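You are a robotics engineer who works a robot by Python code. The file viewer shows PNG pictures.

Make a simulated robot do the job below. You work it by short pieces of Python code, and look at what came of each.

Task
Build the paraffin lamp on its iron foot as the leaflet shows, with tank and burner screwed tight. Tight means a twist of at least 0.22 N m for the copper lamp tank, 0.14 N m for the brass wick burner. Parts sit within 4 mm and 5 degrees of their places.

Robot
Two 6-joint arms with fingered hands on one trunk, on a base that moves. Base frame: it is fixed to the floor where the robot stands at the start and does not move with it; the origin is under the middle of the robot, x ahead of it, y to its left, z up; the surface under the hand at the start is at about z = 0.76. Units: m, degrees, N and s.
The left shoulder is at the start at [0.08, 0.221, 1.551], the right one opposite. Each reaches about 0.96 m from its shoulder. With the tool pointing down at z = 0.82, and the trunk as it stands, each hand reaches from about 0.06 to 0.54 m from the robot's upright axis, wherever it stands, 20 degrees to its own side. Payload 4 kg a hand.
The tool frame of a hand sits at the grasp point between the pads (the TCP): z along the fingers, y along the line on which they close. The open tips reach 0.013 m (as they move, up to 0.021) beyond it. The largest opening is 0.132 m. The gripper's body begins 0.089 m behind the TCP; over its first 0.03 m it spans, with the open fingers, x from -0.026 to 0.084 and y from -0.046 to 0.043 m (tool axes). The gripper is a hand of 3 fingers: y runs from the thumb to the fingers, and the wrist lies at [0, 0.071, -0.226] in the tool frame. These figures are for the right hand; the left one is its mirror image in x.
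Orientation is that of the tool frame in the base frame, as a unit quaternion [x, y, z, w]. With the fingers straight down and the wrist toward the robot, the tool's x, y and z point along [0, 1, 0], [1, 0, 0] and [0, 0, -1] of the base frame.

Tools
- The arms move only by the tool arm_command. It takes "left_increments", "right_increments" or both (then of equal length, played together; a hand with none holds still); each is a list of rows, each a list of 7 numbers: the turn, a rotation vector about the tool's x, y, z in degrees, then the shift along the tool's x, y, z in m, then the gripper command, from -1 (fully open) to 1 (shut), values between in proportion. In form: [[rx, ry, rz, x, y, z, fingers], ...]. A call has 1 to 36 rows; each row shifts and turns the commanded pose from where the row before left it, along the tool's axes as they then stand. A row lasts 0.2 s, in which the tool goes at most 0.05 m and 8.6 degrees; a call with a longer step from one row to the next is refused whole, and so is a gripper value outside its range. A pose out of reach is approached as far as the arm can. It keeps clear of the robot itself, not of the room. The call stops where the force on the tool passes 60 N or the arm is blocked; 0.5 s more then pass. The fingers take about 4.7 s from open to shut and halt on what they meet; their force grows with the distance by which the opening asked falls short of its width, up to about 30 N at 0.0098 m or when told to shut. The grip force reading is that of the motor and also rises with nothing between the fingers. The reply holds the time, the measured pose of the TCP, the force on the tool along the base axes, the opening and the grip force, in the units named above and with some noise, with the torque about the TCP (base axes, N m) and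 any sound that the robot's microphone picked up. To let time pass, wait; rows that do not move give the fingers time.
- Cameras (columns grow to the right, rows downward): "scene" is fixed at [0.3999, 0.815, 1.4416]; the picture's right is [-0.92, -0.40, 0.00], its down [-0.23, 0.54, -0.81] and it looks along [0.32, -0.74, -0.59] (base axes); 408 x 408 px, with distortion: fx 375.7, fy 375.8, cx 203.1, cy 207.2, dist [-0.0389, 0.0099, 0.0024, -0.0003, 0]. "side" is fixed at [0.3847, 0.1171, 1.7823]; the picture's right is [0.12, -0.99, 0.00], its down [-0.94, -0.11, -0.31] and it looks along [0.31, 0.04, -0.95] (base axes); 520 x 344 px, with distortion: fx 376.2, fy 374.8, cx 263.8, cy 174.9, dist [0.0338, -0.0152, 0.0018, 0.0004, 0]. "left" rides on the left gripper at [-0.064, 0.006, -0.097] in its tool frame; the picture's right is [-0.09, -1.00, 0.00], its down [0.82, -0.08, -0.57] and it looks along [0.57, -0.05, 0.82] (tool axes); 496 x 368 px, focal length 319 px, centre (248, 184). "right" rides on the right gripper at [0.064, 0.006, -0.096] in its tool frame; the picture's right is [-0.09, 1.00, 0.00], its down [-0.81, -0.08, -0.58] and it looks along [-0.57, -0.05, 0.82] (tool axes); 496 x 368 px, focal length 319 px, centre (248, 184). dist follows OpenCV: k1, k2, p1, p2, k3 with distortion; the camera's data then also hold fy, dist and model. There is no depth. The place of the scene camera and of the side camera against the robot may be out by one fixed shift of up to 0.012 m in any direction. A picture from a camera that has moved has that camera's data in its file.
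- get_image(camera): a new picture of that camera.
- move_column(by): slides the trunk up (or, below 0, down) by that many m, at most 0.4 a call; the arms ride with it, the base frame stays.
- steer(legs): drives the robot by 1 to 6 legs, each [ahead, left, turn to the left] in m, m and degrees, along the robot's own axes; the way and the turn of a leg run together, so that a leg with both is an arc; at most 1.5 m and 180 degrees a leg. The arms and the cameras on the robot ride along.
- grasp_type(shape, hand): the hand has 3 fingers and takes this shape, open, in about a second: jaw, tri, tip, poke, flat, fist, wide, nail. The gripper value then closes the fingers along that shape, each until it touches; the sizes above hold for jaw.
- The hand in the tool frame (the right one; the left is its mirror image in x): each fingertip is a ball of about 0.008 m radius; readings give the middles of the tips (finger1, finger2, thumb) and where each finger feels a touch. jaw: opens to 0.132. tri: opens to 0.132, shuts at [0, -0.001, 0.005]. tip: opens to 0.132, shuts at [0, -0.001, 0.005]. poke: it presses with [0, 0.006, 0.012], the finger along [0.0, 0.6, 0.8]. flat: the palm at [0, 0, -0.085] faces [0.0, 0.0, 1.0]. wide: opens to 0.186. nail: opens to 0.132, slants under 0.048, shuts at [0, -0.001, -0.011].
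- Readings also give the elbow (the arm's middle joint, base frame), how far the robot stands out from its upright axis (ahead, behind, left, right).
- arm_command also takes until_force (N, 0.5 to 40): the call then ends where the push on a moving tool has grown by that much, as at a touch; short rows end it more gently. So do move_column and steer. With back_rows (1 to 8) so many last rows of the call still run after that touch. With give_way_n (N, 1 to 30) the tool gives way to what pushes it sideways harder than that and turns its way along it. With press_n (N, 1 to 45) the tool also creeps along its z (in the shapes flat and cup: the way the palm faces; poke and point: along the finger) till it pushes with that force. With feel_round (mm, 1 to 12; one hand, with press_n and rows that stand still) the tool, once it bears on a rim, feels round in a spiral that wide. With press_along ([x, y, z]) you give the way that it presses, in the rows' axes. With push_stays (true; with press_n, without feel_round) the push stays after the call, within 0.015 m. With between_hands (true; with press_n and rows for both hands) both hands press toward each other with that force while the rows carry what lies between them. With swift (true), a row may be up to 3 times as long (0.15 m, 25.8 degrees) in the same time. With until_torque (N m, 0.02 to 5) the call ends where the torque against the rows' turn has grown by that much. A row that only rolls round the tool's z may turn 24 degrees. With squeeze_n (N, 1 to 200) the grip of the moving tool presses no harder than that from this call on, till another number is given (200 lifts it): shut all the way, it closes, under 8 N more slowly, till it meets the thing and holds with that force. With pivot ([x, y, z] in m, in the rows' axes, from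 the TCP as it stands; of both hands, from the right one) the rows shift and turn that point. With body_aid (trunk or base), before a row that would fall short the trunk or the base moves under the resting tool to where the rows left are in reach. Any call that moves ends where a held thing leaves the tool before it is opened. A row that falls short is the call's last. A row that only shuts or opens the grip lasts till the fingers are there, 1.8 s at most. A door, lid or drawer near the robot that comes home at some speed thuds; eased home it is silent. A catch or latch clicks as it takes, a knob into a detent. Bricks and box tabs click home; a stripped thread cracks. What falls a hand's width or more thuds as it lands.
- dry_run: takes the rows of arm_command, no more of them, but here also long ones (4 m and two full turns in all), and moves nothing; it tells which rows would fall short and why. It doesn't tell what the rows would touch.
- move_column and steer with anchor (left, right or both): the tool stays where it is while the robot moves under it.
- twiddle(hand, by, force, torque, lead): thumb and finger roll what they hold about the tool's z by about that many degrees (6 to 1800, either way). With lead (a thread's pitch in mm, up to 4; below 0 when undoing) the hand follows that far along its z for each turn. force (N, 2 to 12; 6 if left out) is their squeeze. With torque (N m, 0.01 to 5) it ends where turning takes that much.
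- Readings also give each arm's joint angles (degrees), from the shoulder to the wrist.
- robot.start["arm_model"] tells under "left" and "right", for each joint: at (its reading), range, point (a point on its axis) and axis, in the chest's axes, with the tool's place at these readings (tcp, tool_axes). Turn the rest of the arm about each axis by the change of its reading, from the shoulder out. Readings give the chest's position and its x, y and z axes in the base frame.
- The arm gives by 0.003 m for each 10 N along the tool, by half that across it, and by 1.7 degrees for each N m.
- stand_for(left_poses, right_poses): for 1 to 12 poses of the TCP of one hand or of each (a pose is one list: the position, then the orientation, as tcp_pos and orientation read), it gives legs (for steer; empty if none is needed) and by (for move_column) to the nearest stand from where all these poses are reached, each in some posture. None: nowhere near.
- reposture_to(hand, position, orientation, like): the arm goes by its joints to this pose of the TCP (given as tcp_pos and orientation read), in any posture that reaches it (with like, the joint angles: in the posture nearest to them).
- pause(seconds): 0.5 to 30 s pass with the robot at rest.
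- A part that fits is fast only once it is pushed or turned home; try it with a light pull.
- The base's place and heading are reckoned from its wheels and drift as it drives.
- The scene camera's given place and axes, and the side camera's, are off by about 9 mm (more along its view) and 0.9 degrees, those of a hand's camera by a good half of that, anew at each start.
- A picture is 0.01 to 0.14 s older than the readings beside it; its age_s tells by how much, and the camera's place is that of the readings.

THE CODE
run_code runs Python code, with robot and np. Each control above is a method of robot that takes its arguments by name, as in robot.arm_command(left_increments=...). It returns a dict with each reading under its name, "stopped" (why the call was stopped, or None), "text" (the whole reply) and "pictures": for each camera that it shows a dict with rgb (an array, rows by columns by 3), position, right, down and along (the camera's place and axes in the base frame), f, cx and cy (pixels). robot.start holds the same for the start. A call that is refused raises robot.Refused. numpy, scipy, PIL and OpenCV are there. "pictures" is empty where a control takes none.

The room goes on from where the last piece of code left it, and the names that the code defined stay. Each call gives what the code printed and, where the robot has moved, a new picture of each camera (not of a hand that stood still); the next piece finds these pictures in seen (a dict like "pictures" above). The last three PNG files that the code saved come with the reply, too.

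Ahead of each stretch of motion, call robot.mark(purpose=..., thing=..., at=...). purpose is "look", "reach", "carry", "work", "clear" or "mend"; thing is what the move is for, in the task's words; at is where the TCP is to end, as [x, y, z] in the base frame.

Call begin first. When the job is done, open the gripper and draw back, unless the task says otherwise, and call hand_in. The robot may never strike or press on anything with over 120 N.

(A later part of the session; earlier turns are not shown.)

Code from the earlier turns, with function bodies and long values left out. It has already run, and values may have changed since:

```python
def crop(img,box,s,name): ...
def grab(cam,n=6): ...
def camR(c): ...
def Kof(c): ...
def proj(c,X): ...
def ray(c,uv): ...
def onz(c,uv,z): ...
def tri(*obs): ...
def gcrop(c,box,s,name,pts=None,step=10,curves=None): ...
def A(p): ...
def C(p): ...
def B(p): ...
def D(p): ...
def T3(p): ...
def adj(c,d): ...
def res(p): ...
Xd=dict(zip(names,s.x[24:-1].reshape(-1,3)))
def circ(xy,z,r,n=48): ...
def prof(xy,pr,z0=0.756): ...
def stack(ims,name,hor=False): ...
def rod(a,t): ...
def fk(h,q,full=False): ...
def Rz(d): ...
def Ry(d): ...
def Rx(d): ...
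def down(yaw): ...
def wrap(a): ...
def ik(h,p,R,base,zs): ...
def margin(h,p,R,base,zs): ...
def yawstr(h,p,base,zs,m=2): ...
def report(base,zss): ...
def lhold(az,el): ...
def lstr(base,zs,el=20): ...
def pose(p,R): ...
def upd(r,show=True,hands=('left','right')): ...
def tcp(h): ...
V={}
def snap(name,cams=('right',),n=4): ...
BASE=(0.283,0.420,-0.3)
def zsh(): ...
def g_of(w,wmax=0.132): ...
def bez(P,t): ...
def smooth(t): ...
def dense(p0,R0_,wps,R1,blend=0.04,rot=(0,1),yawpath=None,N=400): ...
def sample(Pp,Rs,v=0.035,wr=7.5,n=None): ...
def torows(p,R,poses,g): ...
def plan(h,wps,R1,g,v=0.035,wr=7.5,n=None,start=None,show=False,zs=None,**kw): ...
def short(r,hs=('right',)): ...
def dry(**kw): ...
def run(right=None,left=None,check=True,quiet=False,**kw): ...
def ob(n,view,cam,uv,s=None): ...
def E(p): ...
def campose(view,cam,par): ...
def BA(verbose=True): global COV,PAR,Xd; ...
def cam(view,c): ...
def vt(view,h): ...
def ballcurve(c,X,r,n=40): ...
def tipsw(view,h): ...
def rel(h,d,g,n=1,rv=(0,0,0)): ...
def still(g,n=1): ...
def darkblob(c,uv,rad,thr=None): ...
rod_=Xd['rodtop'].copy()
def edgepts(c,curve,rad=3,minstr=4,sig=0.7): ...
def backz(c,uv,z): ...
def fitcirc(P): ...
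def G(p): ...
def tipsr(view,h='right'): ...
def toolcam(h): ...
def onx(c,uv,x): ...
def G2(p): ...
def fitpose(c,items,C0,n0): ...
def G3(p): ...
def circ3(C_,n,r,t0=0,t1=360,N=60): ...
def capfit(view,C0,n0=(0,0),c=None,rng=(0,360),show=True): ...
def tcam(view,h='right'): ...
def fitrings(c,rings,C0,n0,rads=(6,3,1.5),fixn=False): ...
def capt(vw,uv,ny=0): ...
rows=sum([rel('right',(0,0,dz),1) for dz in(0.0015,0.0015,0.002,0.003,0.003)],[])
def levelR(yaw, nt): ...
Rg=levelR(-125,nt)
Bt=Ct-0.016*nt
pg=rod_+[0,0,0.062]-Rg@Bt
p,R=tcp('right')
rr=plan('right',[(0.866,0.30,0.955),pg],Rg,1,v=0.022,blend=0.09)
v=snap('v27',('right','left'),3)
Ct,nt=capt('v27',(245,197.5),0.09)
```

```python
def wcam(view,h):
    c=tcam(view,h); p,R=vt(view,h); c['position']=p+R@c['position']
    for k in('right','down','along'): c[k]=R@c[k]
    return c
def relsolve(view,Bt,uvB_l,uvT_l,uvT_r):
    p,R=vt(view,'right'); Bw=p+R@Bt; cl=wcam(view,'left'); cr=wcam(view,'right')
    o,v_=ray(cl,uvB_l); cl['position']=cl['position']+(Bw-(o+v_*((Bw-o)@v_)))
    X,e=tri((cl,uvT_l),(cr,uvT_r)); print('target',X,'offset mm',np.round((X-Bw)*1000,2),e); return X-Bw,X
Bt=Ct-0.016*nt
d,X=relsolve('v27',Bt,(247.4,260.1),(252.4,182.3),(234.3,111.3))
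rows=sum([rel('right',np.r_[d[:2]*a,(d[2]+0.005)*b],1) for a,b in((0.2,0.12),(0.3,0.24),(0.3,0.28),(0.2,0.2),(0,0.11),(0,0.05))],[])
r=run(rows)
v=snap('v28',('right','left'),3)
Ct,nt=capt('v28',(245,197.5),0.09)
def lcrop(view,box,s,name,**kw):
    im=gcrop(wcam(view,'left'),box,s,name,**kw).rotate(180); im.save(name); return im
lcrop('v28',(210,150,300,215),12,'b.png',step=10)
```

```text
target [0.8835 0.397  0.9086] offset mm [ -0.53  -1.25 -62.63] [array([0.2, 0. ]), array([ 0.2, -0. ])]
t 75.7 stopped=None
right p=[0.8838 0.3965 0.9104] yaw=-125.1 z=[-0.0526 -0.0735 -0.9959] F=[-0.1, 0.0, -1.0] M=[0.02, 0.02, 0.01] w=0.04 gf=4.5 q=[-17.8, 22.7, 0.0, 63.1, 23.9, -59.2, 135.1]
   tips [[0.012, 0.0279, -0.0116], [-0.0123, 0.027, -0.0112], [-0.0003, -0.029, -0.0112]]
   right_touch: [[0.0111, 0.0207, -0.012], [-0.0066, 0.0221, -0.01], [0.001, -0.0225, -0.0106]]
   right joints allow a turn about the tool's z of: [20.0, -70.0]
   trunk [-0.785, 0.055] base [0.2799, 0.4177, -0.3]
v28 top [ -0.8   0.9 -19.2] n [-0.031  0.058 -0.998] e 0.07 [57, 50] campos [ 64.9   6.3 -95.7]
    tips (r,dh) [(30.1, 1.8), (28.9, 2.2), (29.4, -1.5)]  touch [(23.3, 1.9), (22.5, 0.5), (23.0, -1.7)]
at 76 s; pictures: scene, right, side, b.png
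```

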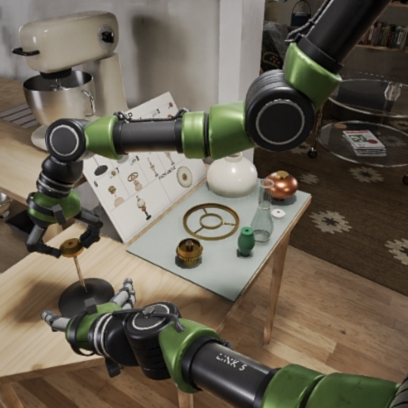

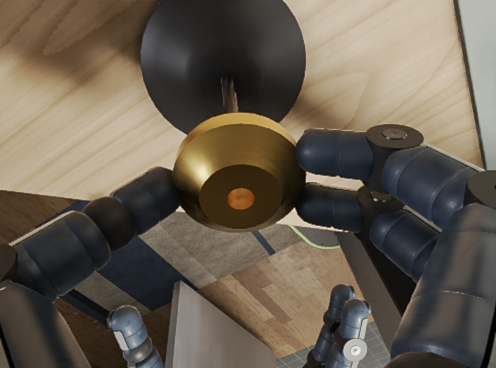

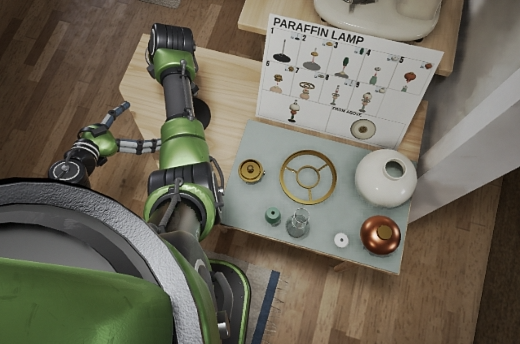

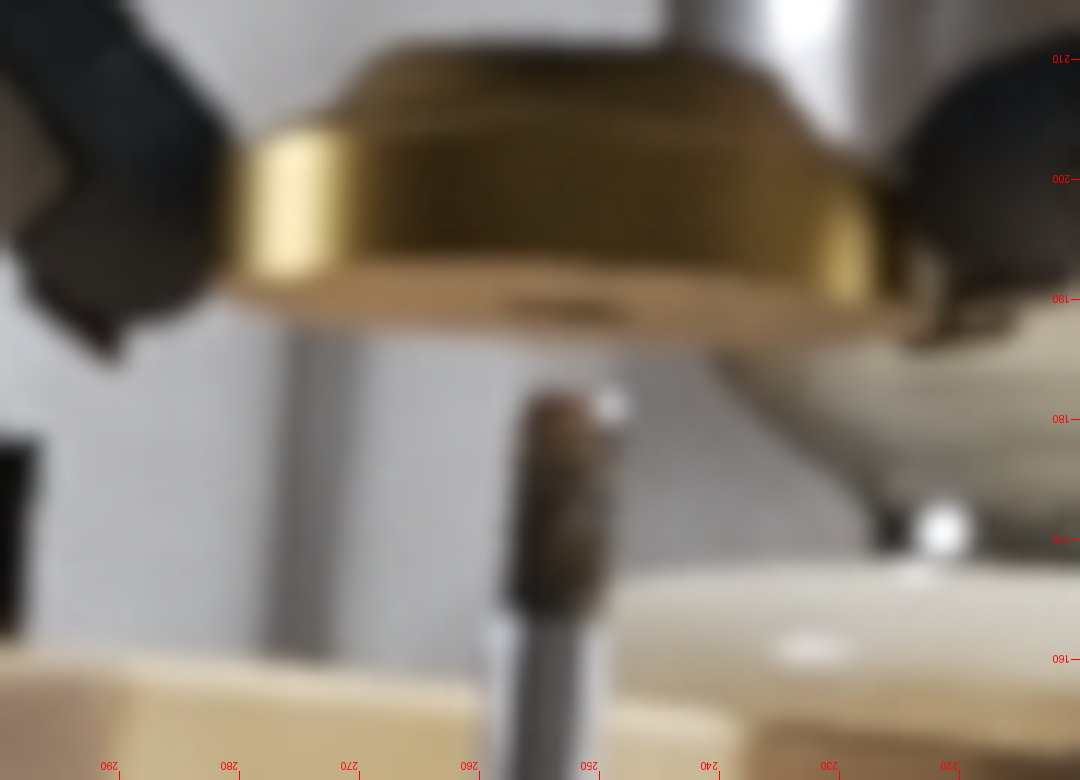

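```python
def footfit(view,zr=0.769):
    c=wcam(view,'right'); x=np.array([0.8835,0.397,0.0617])
    for rad in(5,2):
        P=edgepts(c,circ(x[:2],zr,x[2],120),rad,minstr=15); x,e=fitcirc(backz(c,P,zr))
    return x,e,len(P)
f27=footfit('v27'); f28=footfit('v28'); print(f27,f28)
p,R=tcp('right'); Bw=p+R@(Ct-0.016*nt)
k=f28[0][2]/f27[0][2]; c=wcam('v28','right')['position']
fc=c[:2]+(f28[0][:2]-c[:2])/k
d2=fc+(X[:2]-f27[0][:2])-Bw[:2]; print('offset mm',d2*1000,'along/lat',d2@[0.743,-0.669]*1000,d2@[0.669,0.743]*1000)
```

```text
(array([0.8839, 0.3968, 0.0618]), np.float64(1.3235677874597063e-05), 74) (array([0.8832, 0.3967, 0.0618]), np.float64(1.3256341336666949e-05), 62)
offset mm [-0.835   0.0644] along/lat -0.6634781181699796 -0.5107843338058018
at 76 s; pictures: none, as the robot has not moved
```

```python
rows=rel('right',(-0.0008,0.0,-0.002),1)+rel('right',(0,0,-0.006),1,3)+rel('right',(0,0,-0.016),1,4)
r=run(rows,until_force=1.8,check=False)
v=snap('v29',('right','left'),2)
lcrop('v29',(200,120,310,215),9,'b.png',step=10)
```

```text
t 78.1 stopped=stopped in row 8 (right hand): the force on the tool changed by as much as was asked; the commanded pose now lies on the row's line, as far along as the tool got
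right p=[0.8833 0.396  0.8904] yaw=-125.1 z=[-0.0526 -0.0735 -0.9959] F=[0.5, 0.9, -0.9] M=[-0.03, -0.02, 0.04] w=0.041 gf=4.1 q=[-17.9, 23.3, 0.0, 58.8, 24.9, -55.7, 133.3]
   tips [[0.012, 0.0279, -0.0116], [-0.0123, 0.027, -0.0112], [0.0002, -0.029, -0.0118]]
   right_touch: [[0.0117, 0.0215, -0.0128], [-0.0069, 0.0225, -0.0117], [0.0009, -0.022, -0.012]]
   right joints allow a turn about the tool's z of: [20.0, -60.0]
   stopped in row 8 (right hand): the force on the tool changed by as much as was asked; the commanded pose now lies on the row's line, as far along as the tool got
   trunk [-0.785, 0.055] base [0.2799, 0.4177, -0.3]
at 78 s; pictures: scene, right, side, b.png
```

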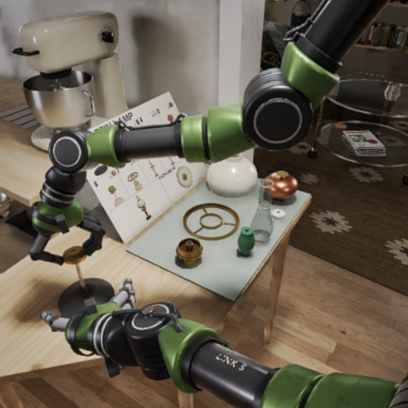

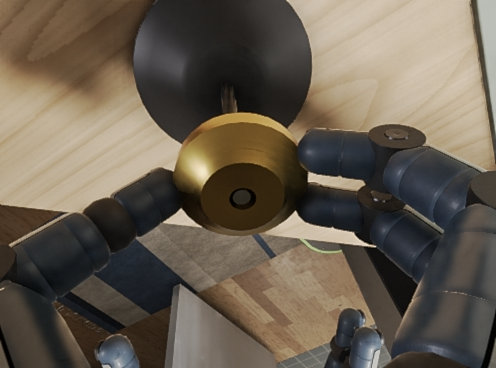

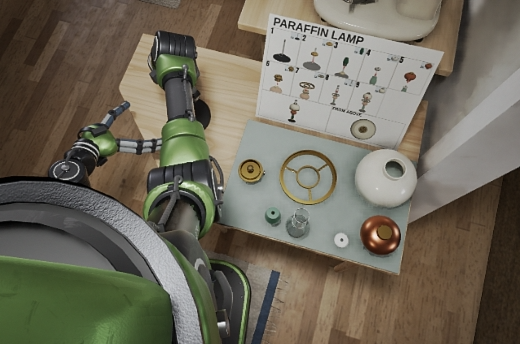

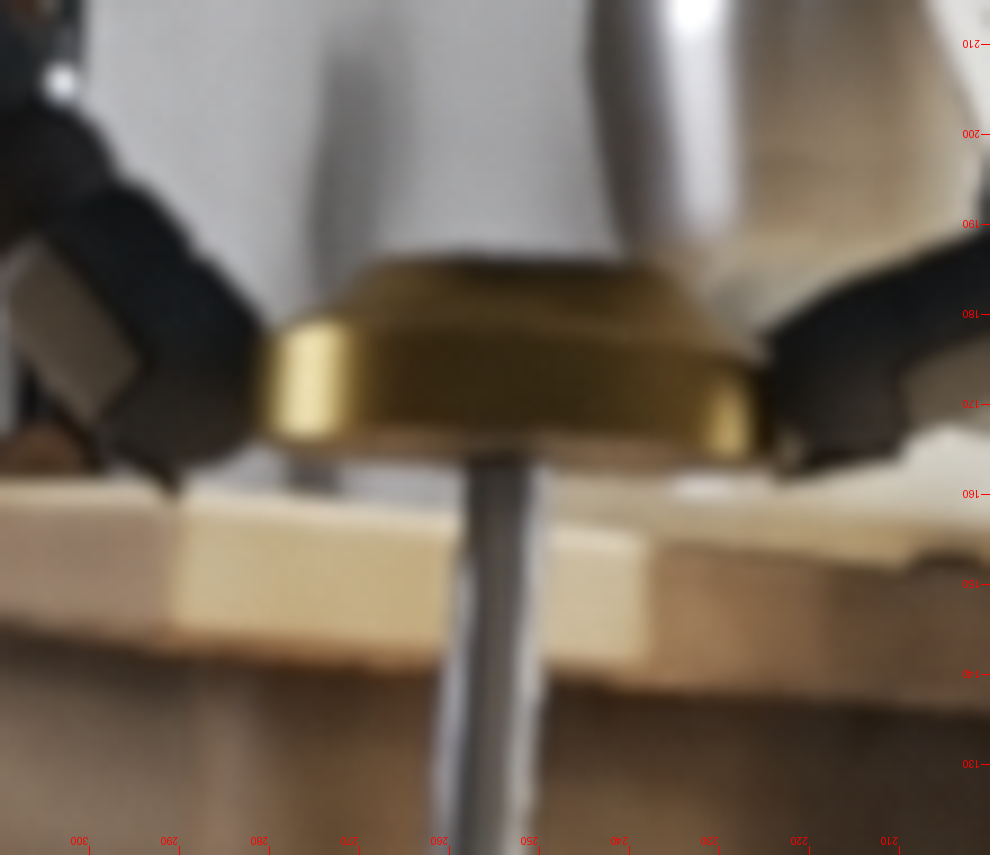

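```python
rows=rel('right',(0.0003,0.0004,-0.005),1)+rel('right',(0,0,-0.055),1,11)
r=run(rows,until_force=4)
v=snap('v30',('right','left'),2)
lcrop('v30',(160,10,360,215),5,'b.png',step=10)
```

```text
t 81.0 stopped=None
right p=[0.8821 0.3991 0.8313] yaw=-125.1 z=[-0.0526 -0.0735 -0.9959] F=[1.1, -1.1, -0.7] M=[0.03, -0.01, 0.01] w=0.0391 gf=4.9 q=[-18.2, 28.8, 0.0, 39.1, 30.4, -43.0, 125.0]
   tips [[0.0121, 0.0288, -0.0101], [-0.0119, 0.0271, -0.0121], [0.0003, -0.028, -0.0123]]
   right_touch: [[0.0108, 0.0226, -0.0105], [-0.0076, 0.0221, -0.0108], [0.0011, -0.021, -0.0111]]
   right joints allow a turn about the tool's z of: [20.0, -20.0]
   trunk [-0.785, 0.055] base [0.2799, 0.4177, -0.3]
at 81 s; pictures: scene, right, side, b.png
```

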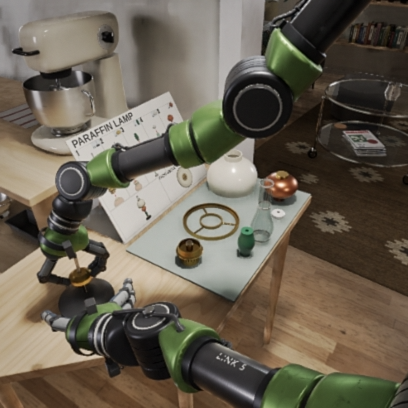

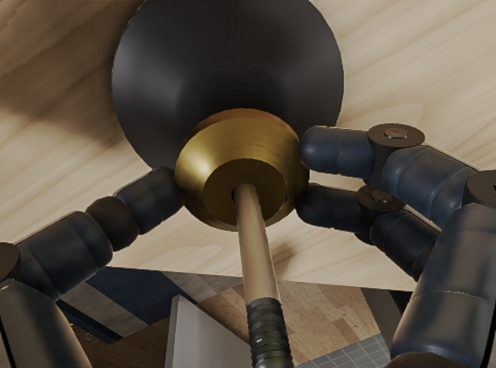

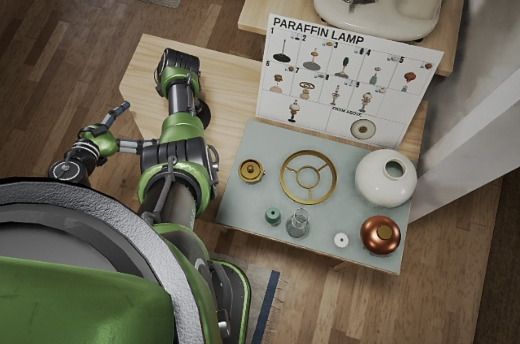

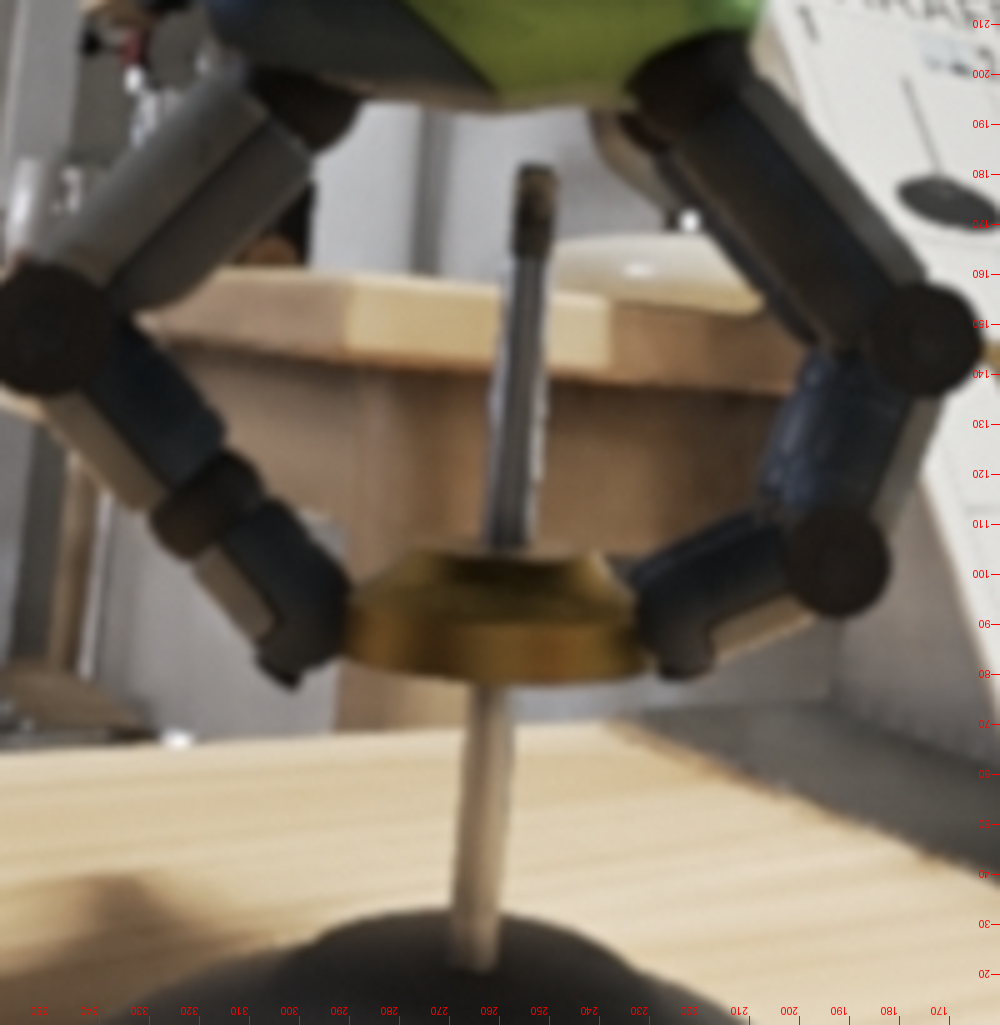

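```python
gcrop(V['v30']['right'],(225,280,315,368),9,'c.png',step=10)
g=g_of(0.049)
robot.mark(purpose='clear',thing='brass stem bead',at=[0.883,0.398,0.93])
r=run(rel('right',(0,-0.0003,-0.003),1)+still(g,1),check=False)
v=snap('v31',('right','left'),2)
lcrop('v31',(160,0,360,215),5,'b.png',step=10)
GR=Xd['green'].copy()
RG=down(-32)@Rx(7)@Ry(-6); print(RG[:,2])
pG=np.r_[GR[:2],0.806]-RG@np.array([0,0.001,-0.011])
pre=pG+0.045*down(-32)[:,0]+[0,0,0.03]
rr=plan('right',[(0.883,0.398,0.935),(0.69,0.235,0.90),pre],RG,g_of(0.06),blend=0.04,rot=(0.3,0.97),show=True)
print(dry(right_increments=rr))
```

```text
t 82.2 stopped=None
right p=[0.8815 0.3984 0.8277] yaw=-125.1 z=[-0.0526 -0.0735 -0.9959] F=[0.6, -0.5, -0.7] M=[0.01, 0.01, -0.02] w=0.0483 gf=0.0 q=[-18.0, 29.4, 0.0, 37.5, 31.0, -42.2, 124.0]
   tips [[0.0126, 0.0336, -0.0099], [-0.0119, 0.0327, -0.0108], [0.0003, -0.0328, -0.0109]]
   right joints allow a turn about the tool's z of: [20.0, -20.0]
   trunk [-0.785, 0.055] base [0.2799, 0.4177, -0.3]
[-0.1582 -0.0244 -0.9871]
[0.8817 0.3984 0.8388] [-18.  28.  43.  29. -45. 127.]
[0.882  0.3983 0.8611] [-18.  25.  50.  27. -50. 130.]
[0.8824 0.3982 0.8944] [-18.  23.  60.  24. -56. 134.]
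[0.8743 0.3908 0.9247] [-18.  20.  69.  23. -63. 137.]
[0.8498 0.37   0.929 ] [-16.  15.  77.  23. -66. 136.]
[0.8246 0.3486 0.9244] [-14.  11.  82.  27. -70. 130.]
[0.8028 0.3303 0.9205] [-11.   8.  85.  31. -75. 121.]
[0.7847 0.315  0.9172] [ -8.   6.  87.  34. -80. 113.]
[0.7684 0.3012 0.9142] [ -6.   5.  88.  37. -86. 106.]
[0.753  0.2882 0.9114] [ -4.   4.  88.  38. -92.  99.]
[0.7383 0.2758 0.9088] [ -2.   3.  88.  39. -97.  92.]
[0.7237 0.2635 0.9061] [  -1.    3.   88.   39. -103.   85.]
[0.7094 0.2511 0.9028] [   1.    2.   88.   38. -108.   78.]
[0.6955 0.2384 0.8972] [   2.    2.   87.   36. -113.   70.]
[0.6822 0.2253 0.8889] [   4.    2.   86.   33. -117.   62.]
[0.6696 0.2116 0.8773] [   5.    2.   84.   29. -120.   53.]
[0.6565 0.1966 0.8628] [   6.    1.   81.   24. -122.   43.]
[0.6405 0.1783 0.845 ] [   8.    1.   78.   18. -123.   32.]
[0.6287 0.1648 0.8318] [  10.    1.   76.   13. -122.   26.]
[0.6228 0.158  0.8253] [  11.    1.   75.   12. -121.   24.]
{'right hand would fall short': 'row 15, 16, 17, 18 (row 15: joint 5 at its end (1 is at the shoulder); short by 0.011 m and 4.0 degrees; the last pose is in reach with the trunk moved by 0.05 m; with body_aid the robot looks for a place from which the rows are in reach)'}
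at 82 s; pictures: scene, right, side, c.png, b.png
```

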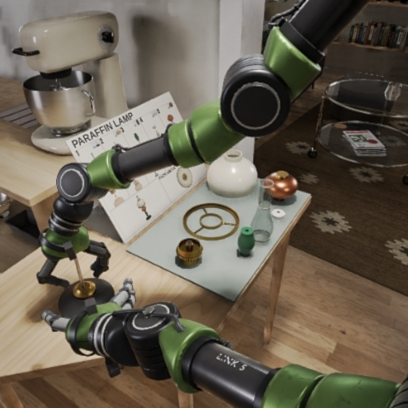

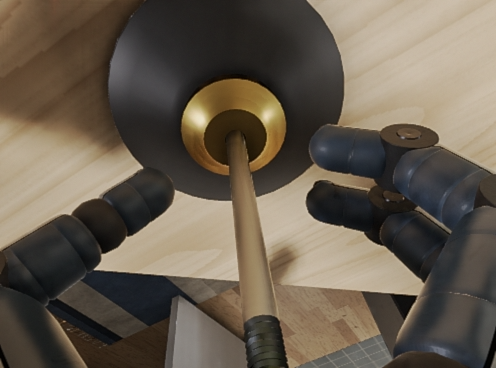

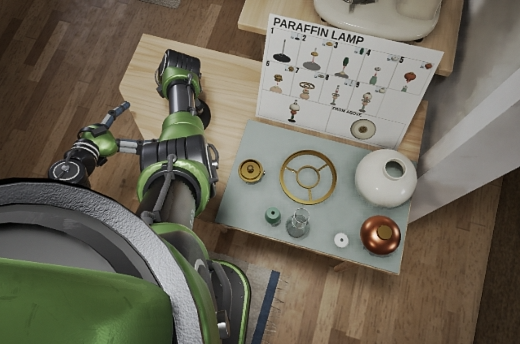

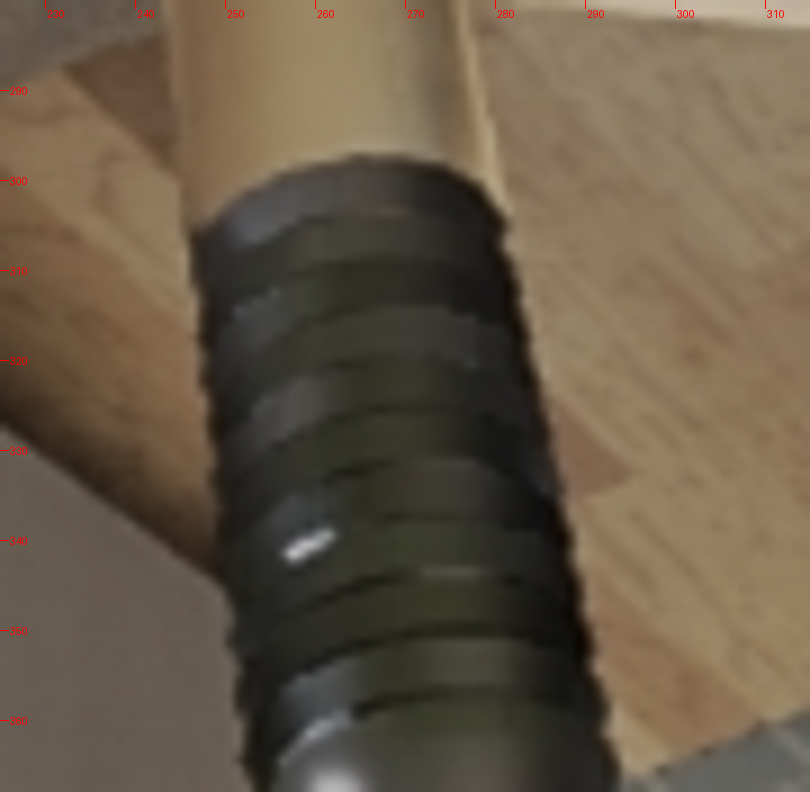

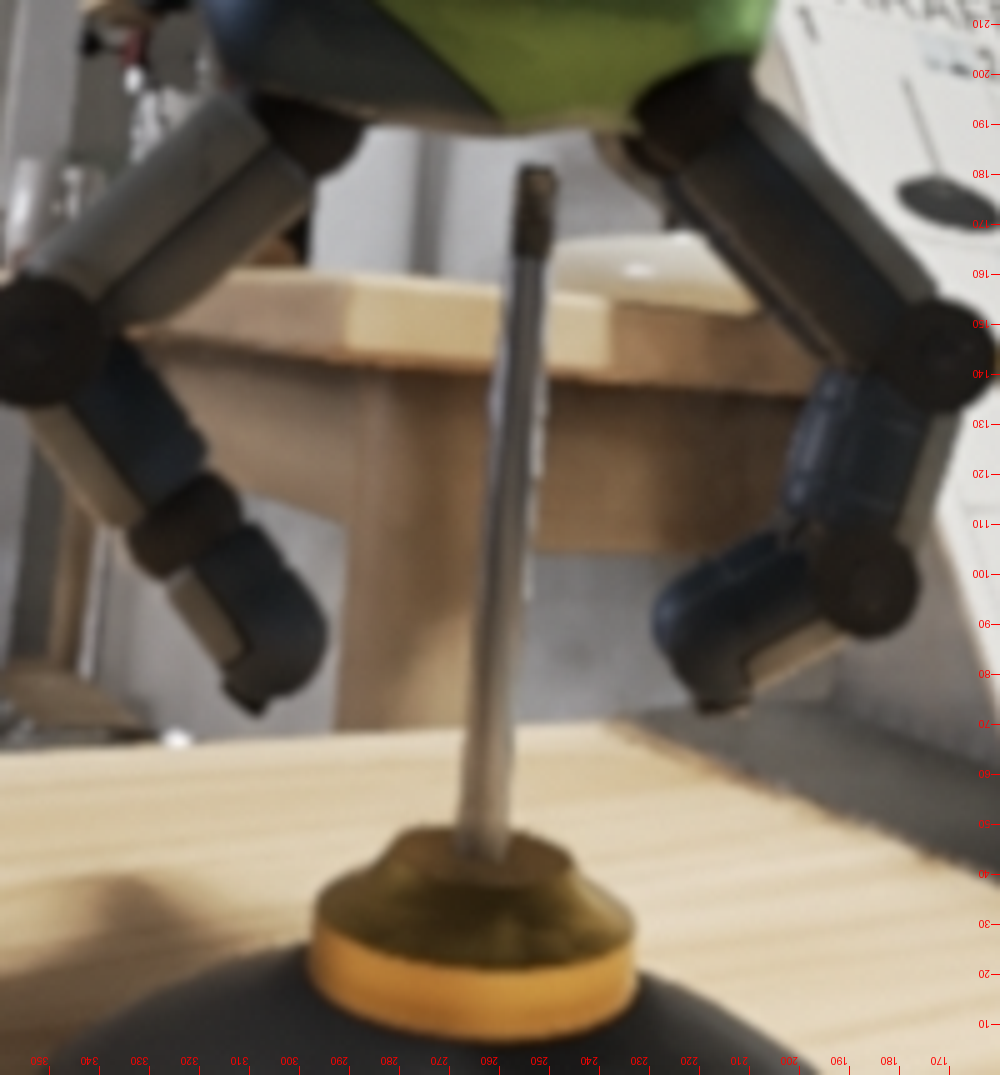

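```python
RG=down(-28)@Rx(-8)@Ry(-5); print(RG[:,2])
pG=np.r_[GR[:2],0.804]-RG@np.array([0,0.001,-0.011])
pre=pG+0.04*down(-28)[:,0]+[0,0,0.025]
rr=plan('right',[(0.883,0.398,0.935),(0.69,0.225,0.885),pre],RG,g_of(0.052),blend=0.04,rot=(0.33,0.99),show=True)
print(dry(right_increments=rr))
```

```text
[ 0.0815 -0.142  -0.9865]
[0.8817 0.3984 0.8391] [-18.  28.  43.  29. -45. 127.]
[0.882  0.3983 0.862 ] [-18.  25.  51.  27. -50. 130.]
[0.8824 0.3981 0.8963] [-18.  23.  60.  24. -57. 134.]
[0.8725 0.3887 0.9257] [-17.  20.  70.  23. -63. 137.]
[0.8476 0.3662 0.9258] [-16.  15.  77.  23. -66. 136.]
[0.8225 0.3438 0.9193] [-14.  10.  82.  25. -68. 131.]
[0.8001 0.3237 0.9135] [-11.   7.  85.  28. -73. 122.]
[0.782  0.3075 0.9088] [ -9.   5.  87.  31. -78. 114.]
[0.766  0.2931 0.9047] [ -8.   3.  89.  32. -83. 106.]
[0.7512 0.2798 0.9008] [ -6.   2.  90.  33. -87.  99.]
[0.7369 0.2671 0.8972] [ -4.   1.  90.  33. -92.  91.]
[0.723  0.2546 0.8936] [ -3.  -1.  91.  32. -97.  84.]
[0.7093 0.2422 0.8895] [  -2.   -2.   92.   30. -101.   76.]
[0.6959 0.2297 0.8837] [  -1.   -3.   92.   28. -105.   68.]
[0.6827 0.2171 0.8757] [   1.   -4.   92.   25. -108.   60.]
[0.6696 0.2042 0.8653] [   2.   -5.   91.   22. -110.   51.]
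[0.656  0.1903 0.8524] [   3.   -6.   90.   17. -111.   42.]
[0.64   0.1739 0.8369] [   5.   -7.   89.   12. -111.   32.]
[0.6269 0.1606 0.8244] [   7.   -8.   87.    8. -110.   25.]
[0.6203 0.1538 0.818 ] [   8.   -9.   87.    7. -109.   22.]
{}
at 82 s; pictures: scene, side
```

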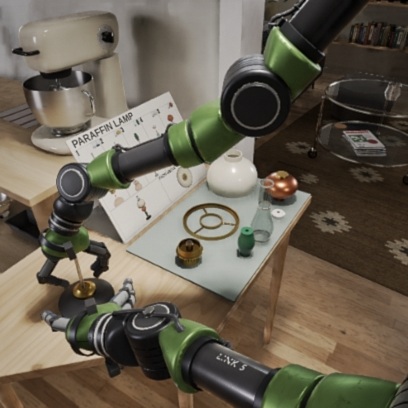

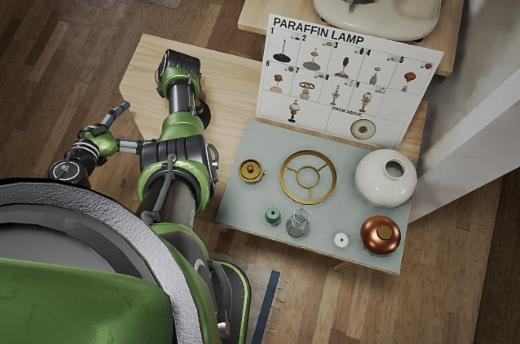

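```python
robot.mark(purpose='reach',thing='green stem',at=[float(x) for x in pG])
rr=plan('right',[(0.883,0.398,0.94),(0.69,0.225,0.885),pre],RG,g_of(0.052),blend=0.035,rot=(0.33,0.99))
r=run(rr)
v=snap('v32',('right',),3)
gcrop(wcam('v32','right'),(0,0,496,368),3,'a.png',step=20,curves=prof(GR,[(0,0.015),(0.038,0.021),(0.0765,0.0145)],0.7668)+prof(Xd['white'],[(0,0.016),(0.011,0.02),(0.015,0.014)],0.7668))
```

```text
t 86.9 stopped=None
right p=[0.6224 0.1521 0.8149] yaw=-28.2 z=[ 0.0805 -0.1353 -0.9875] F=[-0.5, 0.3, -0.2] M=[0.01, 0.01, -0.02] w=0.0518 gf=0.1 q=[8.7, -8.2, 0.0, 85.6, 6.9, -109.1, 21.4]
   tips [[0.012, 0.034, -0.0077], [-0.0122, 0.034, -0.0079], [0.0003, -0.0357, -0.0095]]
   right joints allow a turn about the tool's z of: [100.0, -190.0]
   trunk [-0.785, 0.055] base [0.2799, 0.4177, -0.3]
at 87 s; pictures: scene, right, side, a.png
```

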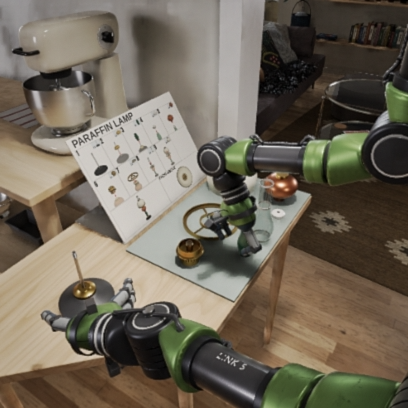

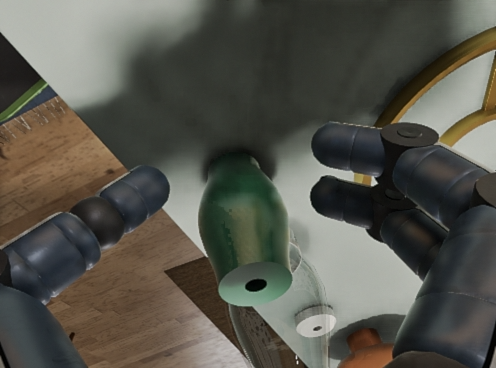

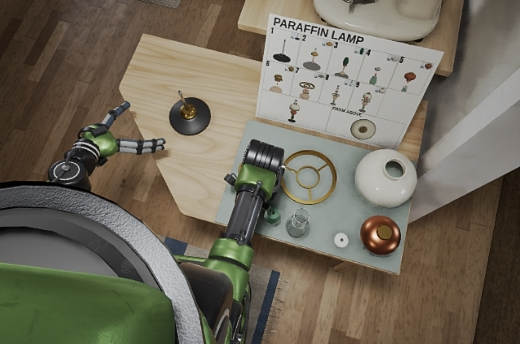

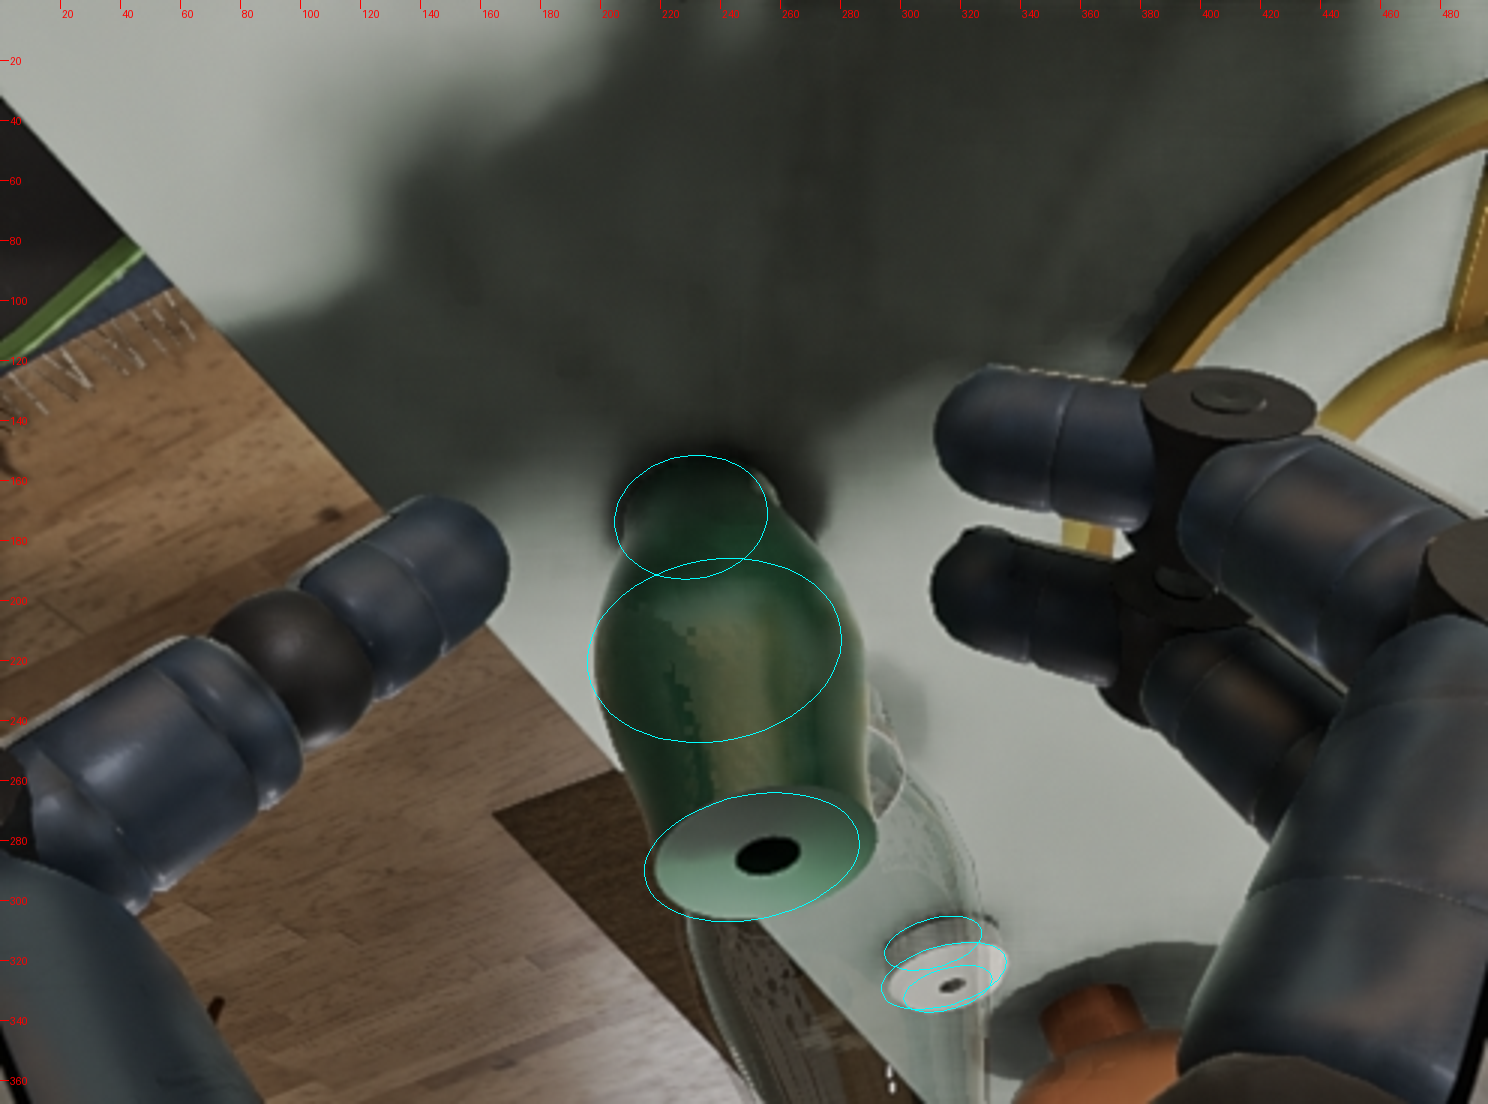

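```python
G_=onz(wcam('v32','right'),(256,285.2),0.843); print(G_)
pG=np.r_[G_[:2],0.804]-RG@np.array([0,0.0008,-0.011])
rr=plan('right',[pG],RG,g_of(0.052),v=0.015)
r=run(rr)
v=snap('v33',('right',),2)
uv,_=darkblob(v['right'],proj(wcam('v33','right'),G_)[0],22); G2_=onz(wcam('v33','right'),uv,0.843); p,R=tcp('right'); e=R.T@(np.r_[G2_[:2],0.804]-p); print(uv,e)
if abs(e[0])<0.004 and abs(e[1])<0.004:
    r=run([[0,0,0,float(e[0])*0.6,0,0,1]]+still(1,1),squeeze_n=10,check=False)
v=snap('v34',('right',),3)
gcrop(wcam('v34','right'),(100,60,420,368),3,'a.png',step=20)
```

```text
[0.6035 0.1188 0.843 ]
t 88.3 stopped=None
right p=[0.603  0.1166 0.7958] yaw=-27.6 z=[ 0.0863 -0.1434 -0.9859] F=[-0.4, 0.3, -0.1] M=[-0.04, -0.03, -0.05] w=0.0518 gf=0.2 q=[15.7, -8.8, 0.0, 82.6, 2.4, -105.8, 13.6]
   tips [[0.012, 0.034, -0.0077], [-0.0122, 0.034, -0.0079], [0.0003, -0.0357, -0.0095]]
   right joints allow a turn about the tool's z of: [110.0, -180.0]
   trunk [-0.785, 0.055] base [0.2799, 0.4177, -0.3]
[256.2132 265.6041] [ 0.0002 -0.0003 -0.0084]
t 90.4 stopped=None
right p=[0.6026 0.1161 0.7954] yaw=-27.6 z=[ 0.0845 -0.1446 -0.9859] F=[0.0, 0.6, -0.4] M=[0.0, 0.02, 0.03] w=0.0353 gf=8.4 q=[15.8, -8.8, 0.0, 82.5, 2.3, -105.8, 13.6]
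   tips [[0.0121, 0.0258, -0.0108], [-0.0119, 0.0243, -0.0108], [0.0004, -0.0271, -0.0117]]
   right_touch: [[0.0091, 0.0197, -0.0105], [-0.0073, 0.0192, -0.0115], [-0.0003, -0.02, -0.0113]]
   right joints allow a turn about the tool's z of: [110.0, -180.0]
   trunk [-0.785, 0.055] base [0.2799, 0.4177, -0.3]
at 90 s; pictures: scene, right, side, a.png
```

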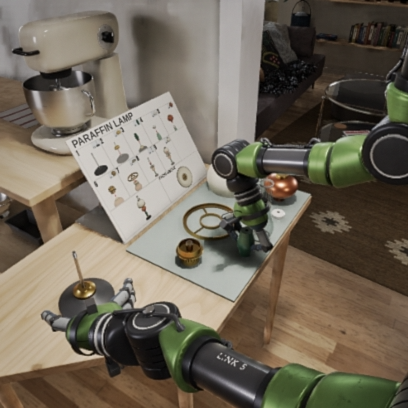

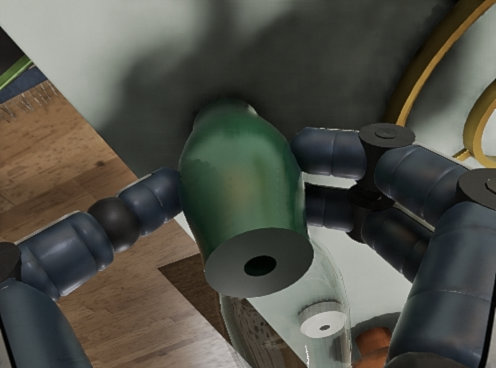

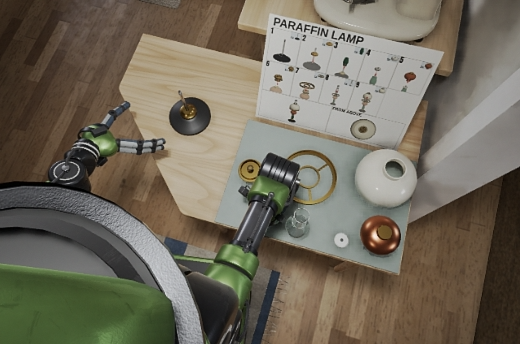

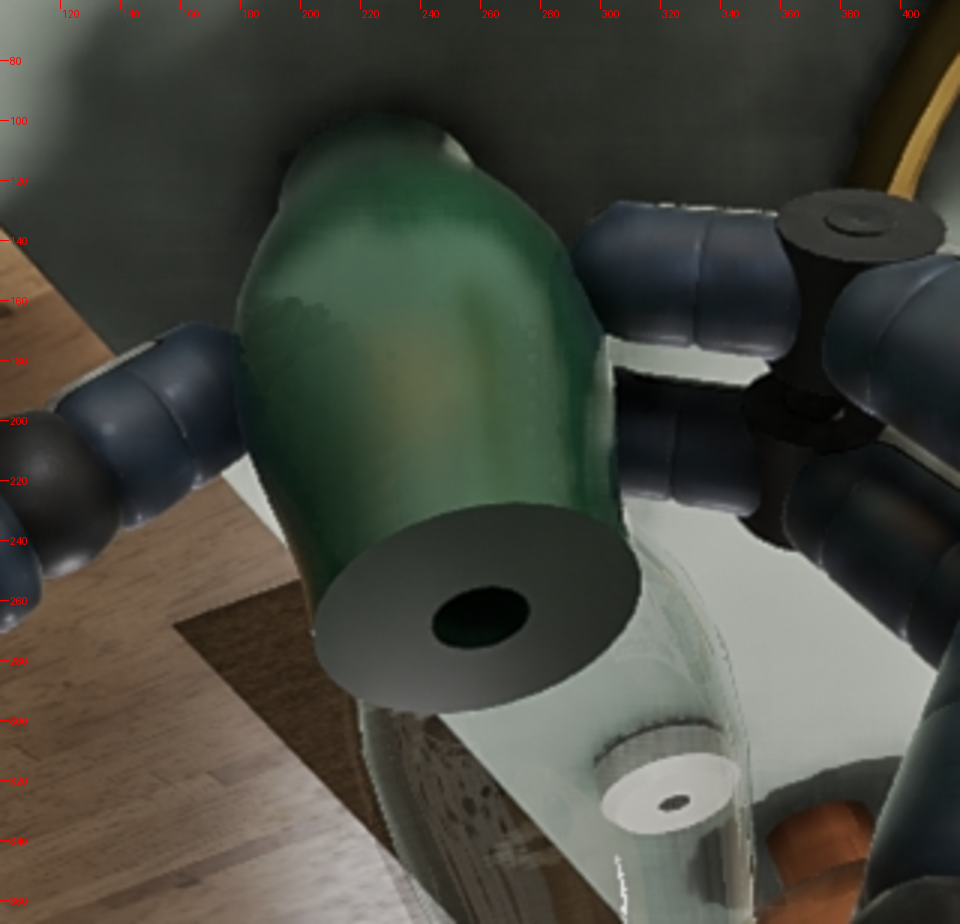

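```python
p,R=tcp('right'); ntG=R.T@np.array([0,0,1.]); uv0,_=darkblob(V['v34']['right'],(260,265.5),22); CtG=R.T@(onz(wcam('v34','right'),uv0,0.843)-p); print(ntG,CtG,uv0)
ROD=np.array([0.8831,0.3972,0.9086])
RGp=Rz(-133+27.6)@R; BtG=CtG-0.0762*ntG
hov=ROD+[0,0,0.040]-RGp@BtG
robot.mark(purpose='carry',thing='green stem',at=[float(x) for x in hov-[0,0,0.14]])
print(ik('right',hov-[0,0,0.142],RGp,BASE,zsh()))
poses=sample(*dense(p,R,[p+[0.003,0.005,0.018],(0.665,0.235,0.885),(0.82,0.345,0.98),hov],RGp,blend=0.05,rot=(0.1,0.95)),v=0.03)
for a,b in poses: print(a,np.round(ik('right',a,b,BASE,zsh())[0]))
rr=torows(p,R,poses,1); print(dry(right_increments=rr))
```

```text
[-0.0879  0.1425 -0.9859] [-0.0031  0.0064 -0.0471] [260.4141 265.8594]
(array([-17.5178,  33.0834,  32.7148,  28.189 , -42.7645, 135.4137]), np.float64(0.7094430364519504))
[0.6047 0.1197 0.8039] [  15.  -10.   85.    3. -107.   14.]
[0.6111 0.1317 0.8173] [  13.  -10.   87.    4. -110.   17.]
[0.6222 0.1529 0.8332] [   8.   -9.   90.    8. -112.   24.]
[0.6337 0.1751 0.8473] [   5.   -9.   92.   13. -113.   34.]
[0.6453 0.1972 0.8613] [   2.   -8.   93.   18. -112.   45.]
[0.6573 0.2167 0.874 ] [  -1.   -6.   94.   22. -111.   55.]
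[0.6702 0.2331 0.8855] [  -3.   -5.   95.   26. -109.   65.]
[0.6842 0.2471 0.896 ] [  -4.   -3.   95.   29. -107.   74.]
[0.6991 0.2592 0.9059] [  -5.   -2.   94.   31. -104.   82.]
[0.7145 0.2702 0.9154] [  -6.    0.   94.   32. -101.   90.]
[0.7299 0.281  0.9248] [ -7.   2.  94.  32. -98.  97.]
[0.7454 0.292  0.9343] [ -8.   4.  93.  32. -95. 105.]
[0.7612 0.3033 0.944 ] [ -9.   6.  92.  32. -91. 113.]
[0.7778 0.315  0.9541] [-10.   8.  92.  30. -88. 120.]
[0.7956 0.3278 0.9644] [-11.  10.  90.  28. -85. 128.]
[0.816  0.3432 0.9727] [-13.  13.  88.  26. -81. 136.]
[0.8381 0.3608 0.9775] [-15.  16.  84.  23. -78. 143.]
[0.8602 0.3791 0.9782] [-16.  20.  79.  21. -74. 149.]
[0.8748 0.3915 0.9775] [-17.  23.  74.  20. -72. 150.]
[0.8821 0.3977 0.9772] [-18.  24.  72.  20. -71. 150.]
{}
at 90 s; pictures: scene, side
```

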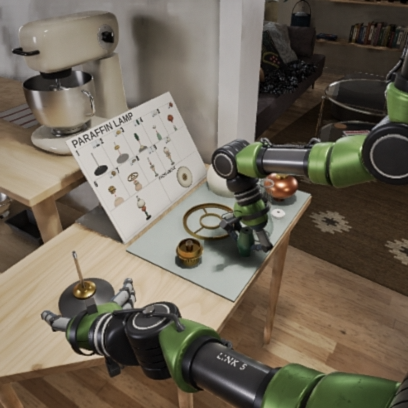

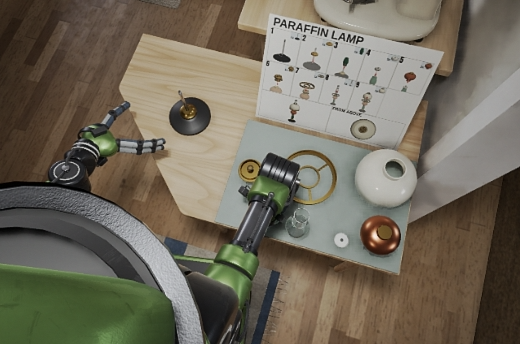

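```python
r=run(rr,check=False)
v=snap('v35',('right','left'),3)
uv1,_=darkblob(v['right'],uv0,22); print(uv0,uv1)
p,R=tcp('right')
gcrop(wcam('v35','right'),(140,0,360,310),3.5,'a.png',step=20,pts=[ROD,p+R@BtG])
lcrop('v35',(200,150,300,345),6,'b.png',step=10,pts=[ROD,p+R@BtG,p+R@CtG])
```

```text
t 95.0 stopped=None
right p=[0.8827 0.3998 0.975 ] yaw=-133.1 z=[-0.1678 -0.0446 -0.9848] F=[-0.1, 0.4, -1.7] M=[0.01, -0.01, -0.04] w=0.0349 gf=10.6 q=[-17.5, 24.7, 0.0, 71.2, 19.9, -70.5, 150.1]
   tips [[0.0121, 0.0258, -0.0108], [-0.0119, 0.0243, -0.0108], [0.0004, -0.0271, -0.0117]]
   right_touch: [[0.0086, 0.0197, -0.0109], [-0.0082, 0.021, -0.0111], [-0.0003, -0.0205, -0.0117]]
   right joints allow a turn about the tool's z of: [20.0, -90.0]
   trunk [-0.785, 0.055] base [0.2799, 0.4177, -0.3]
[260.4141 265.8594] [261.1579 261.3702]
at 95 s; pictures: scene, right, side, a.png, b.png
```

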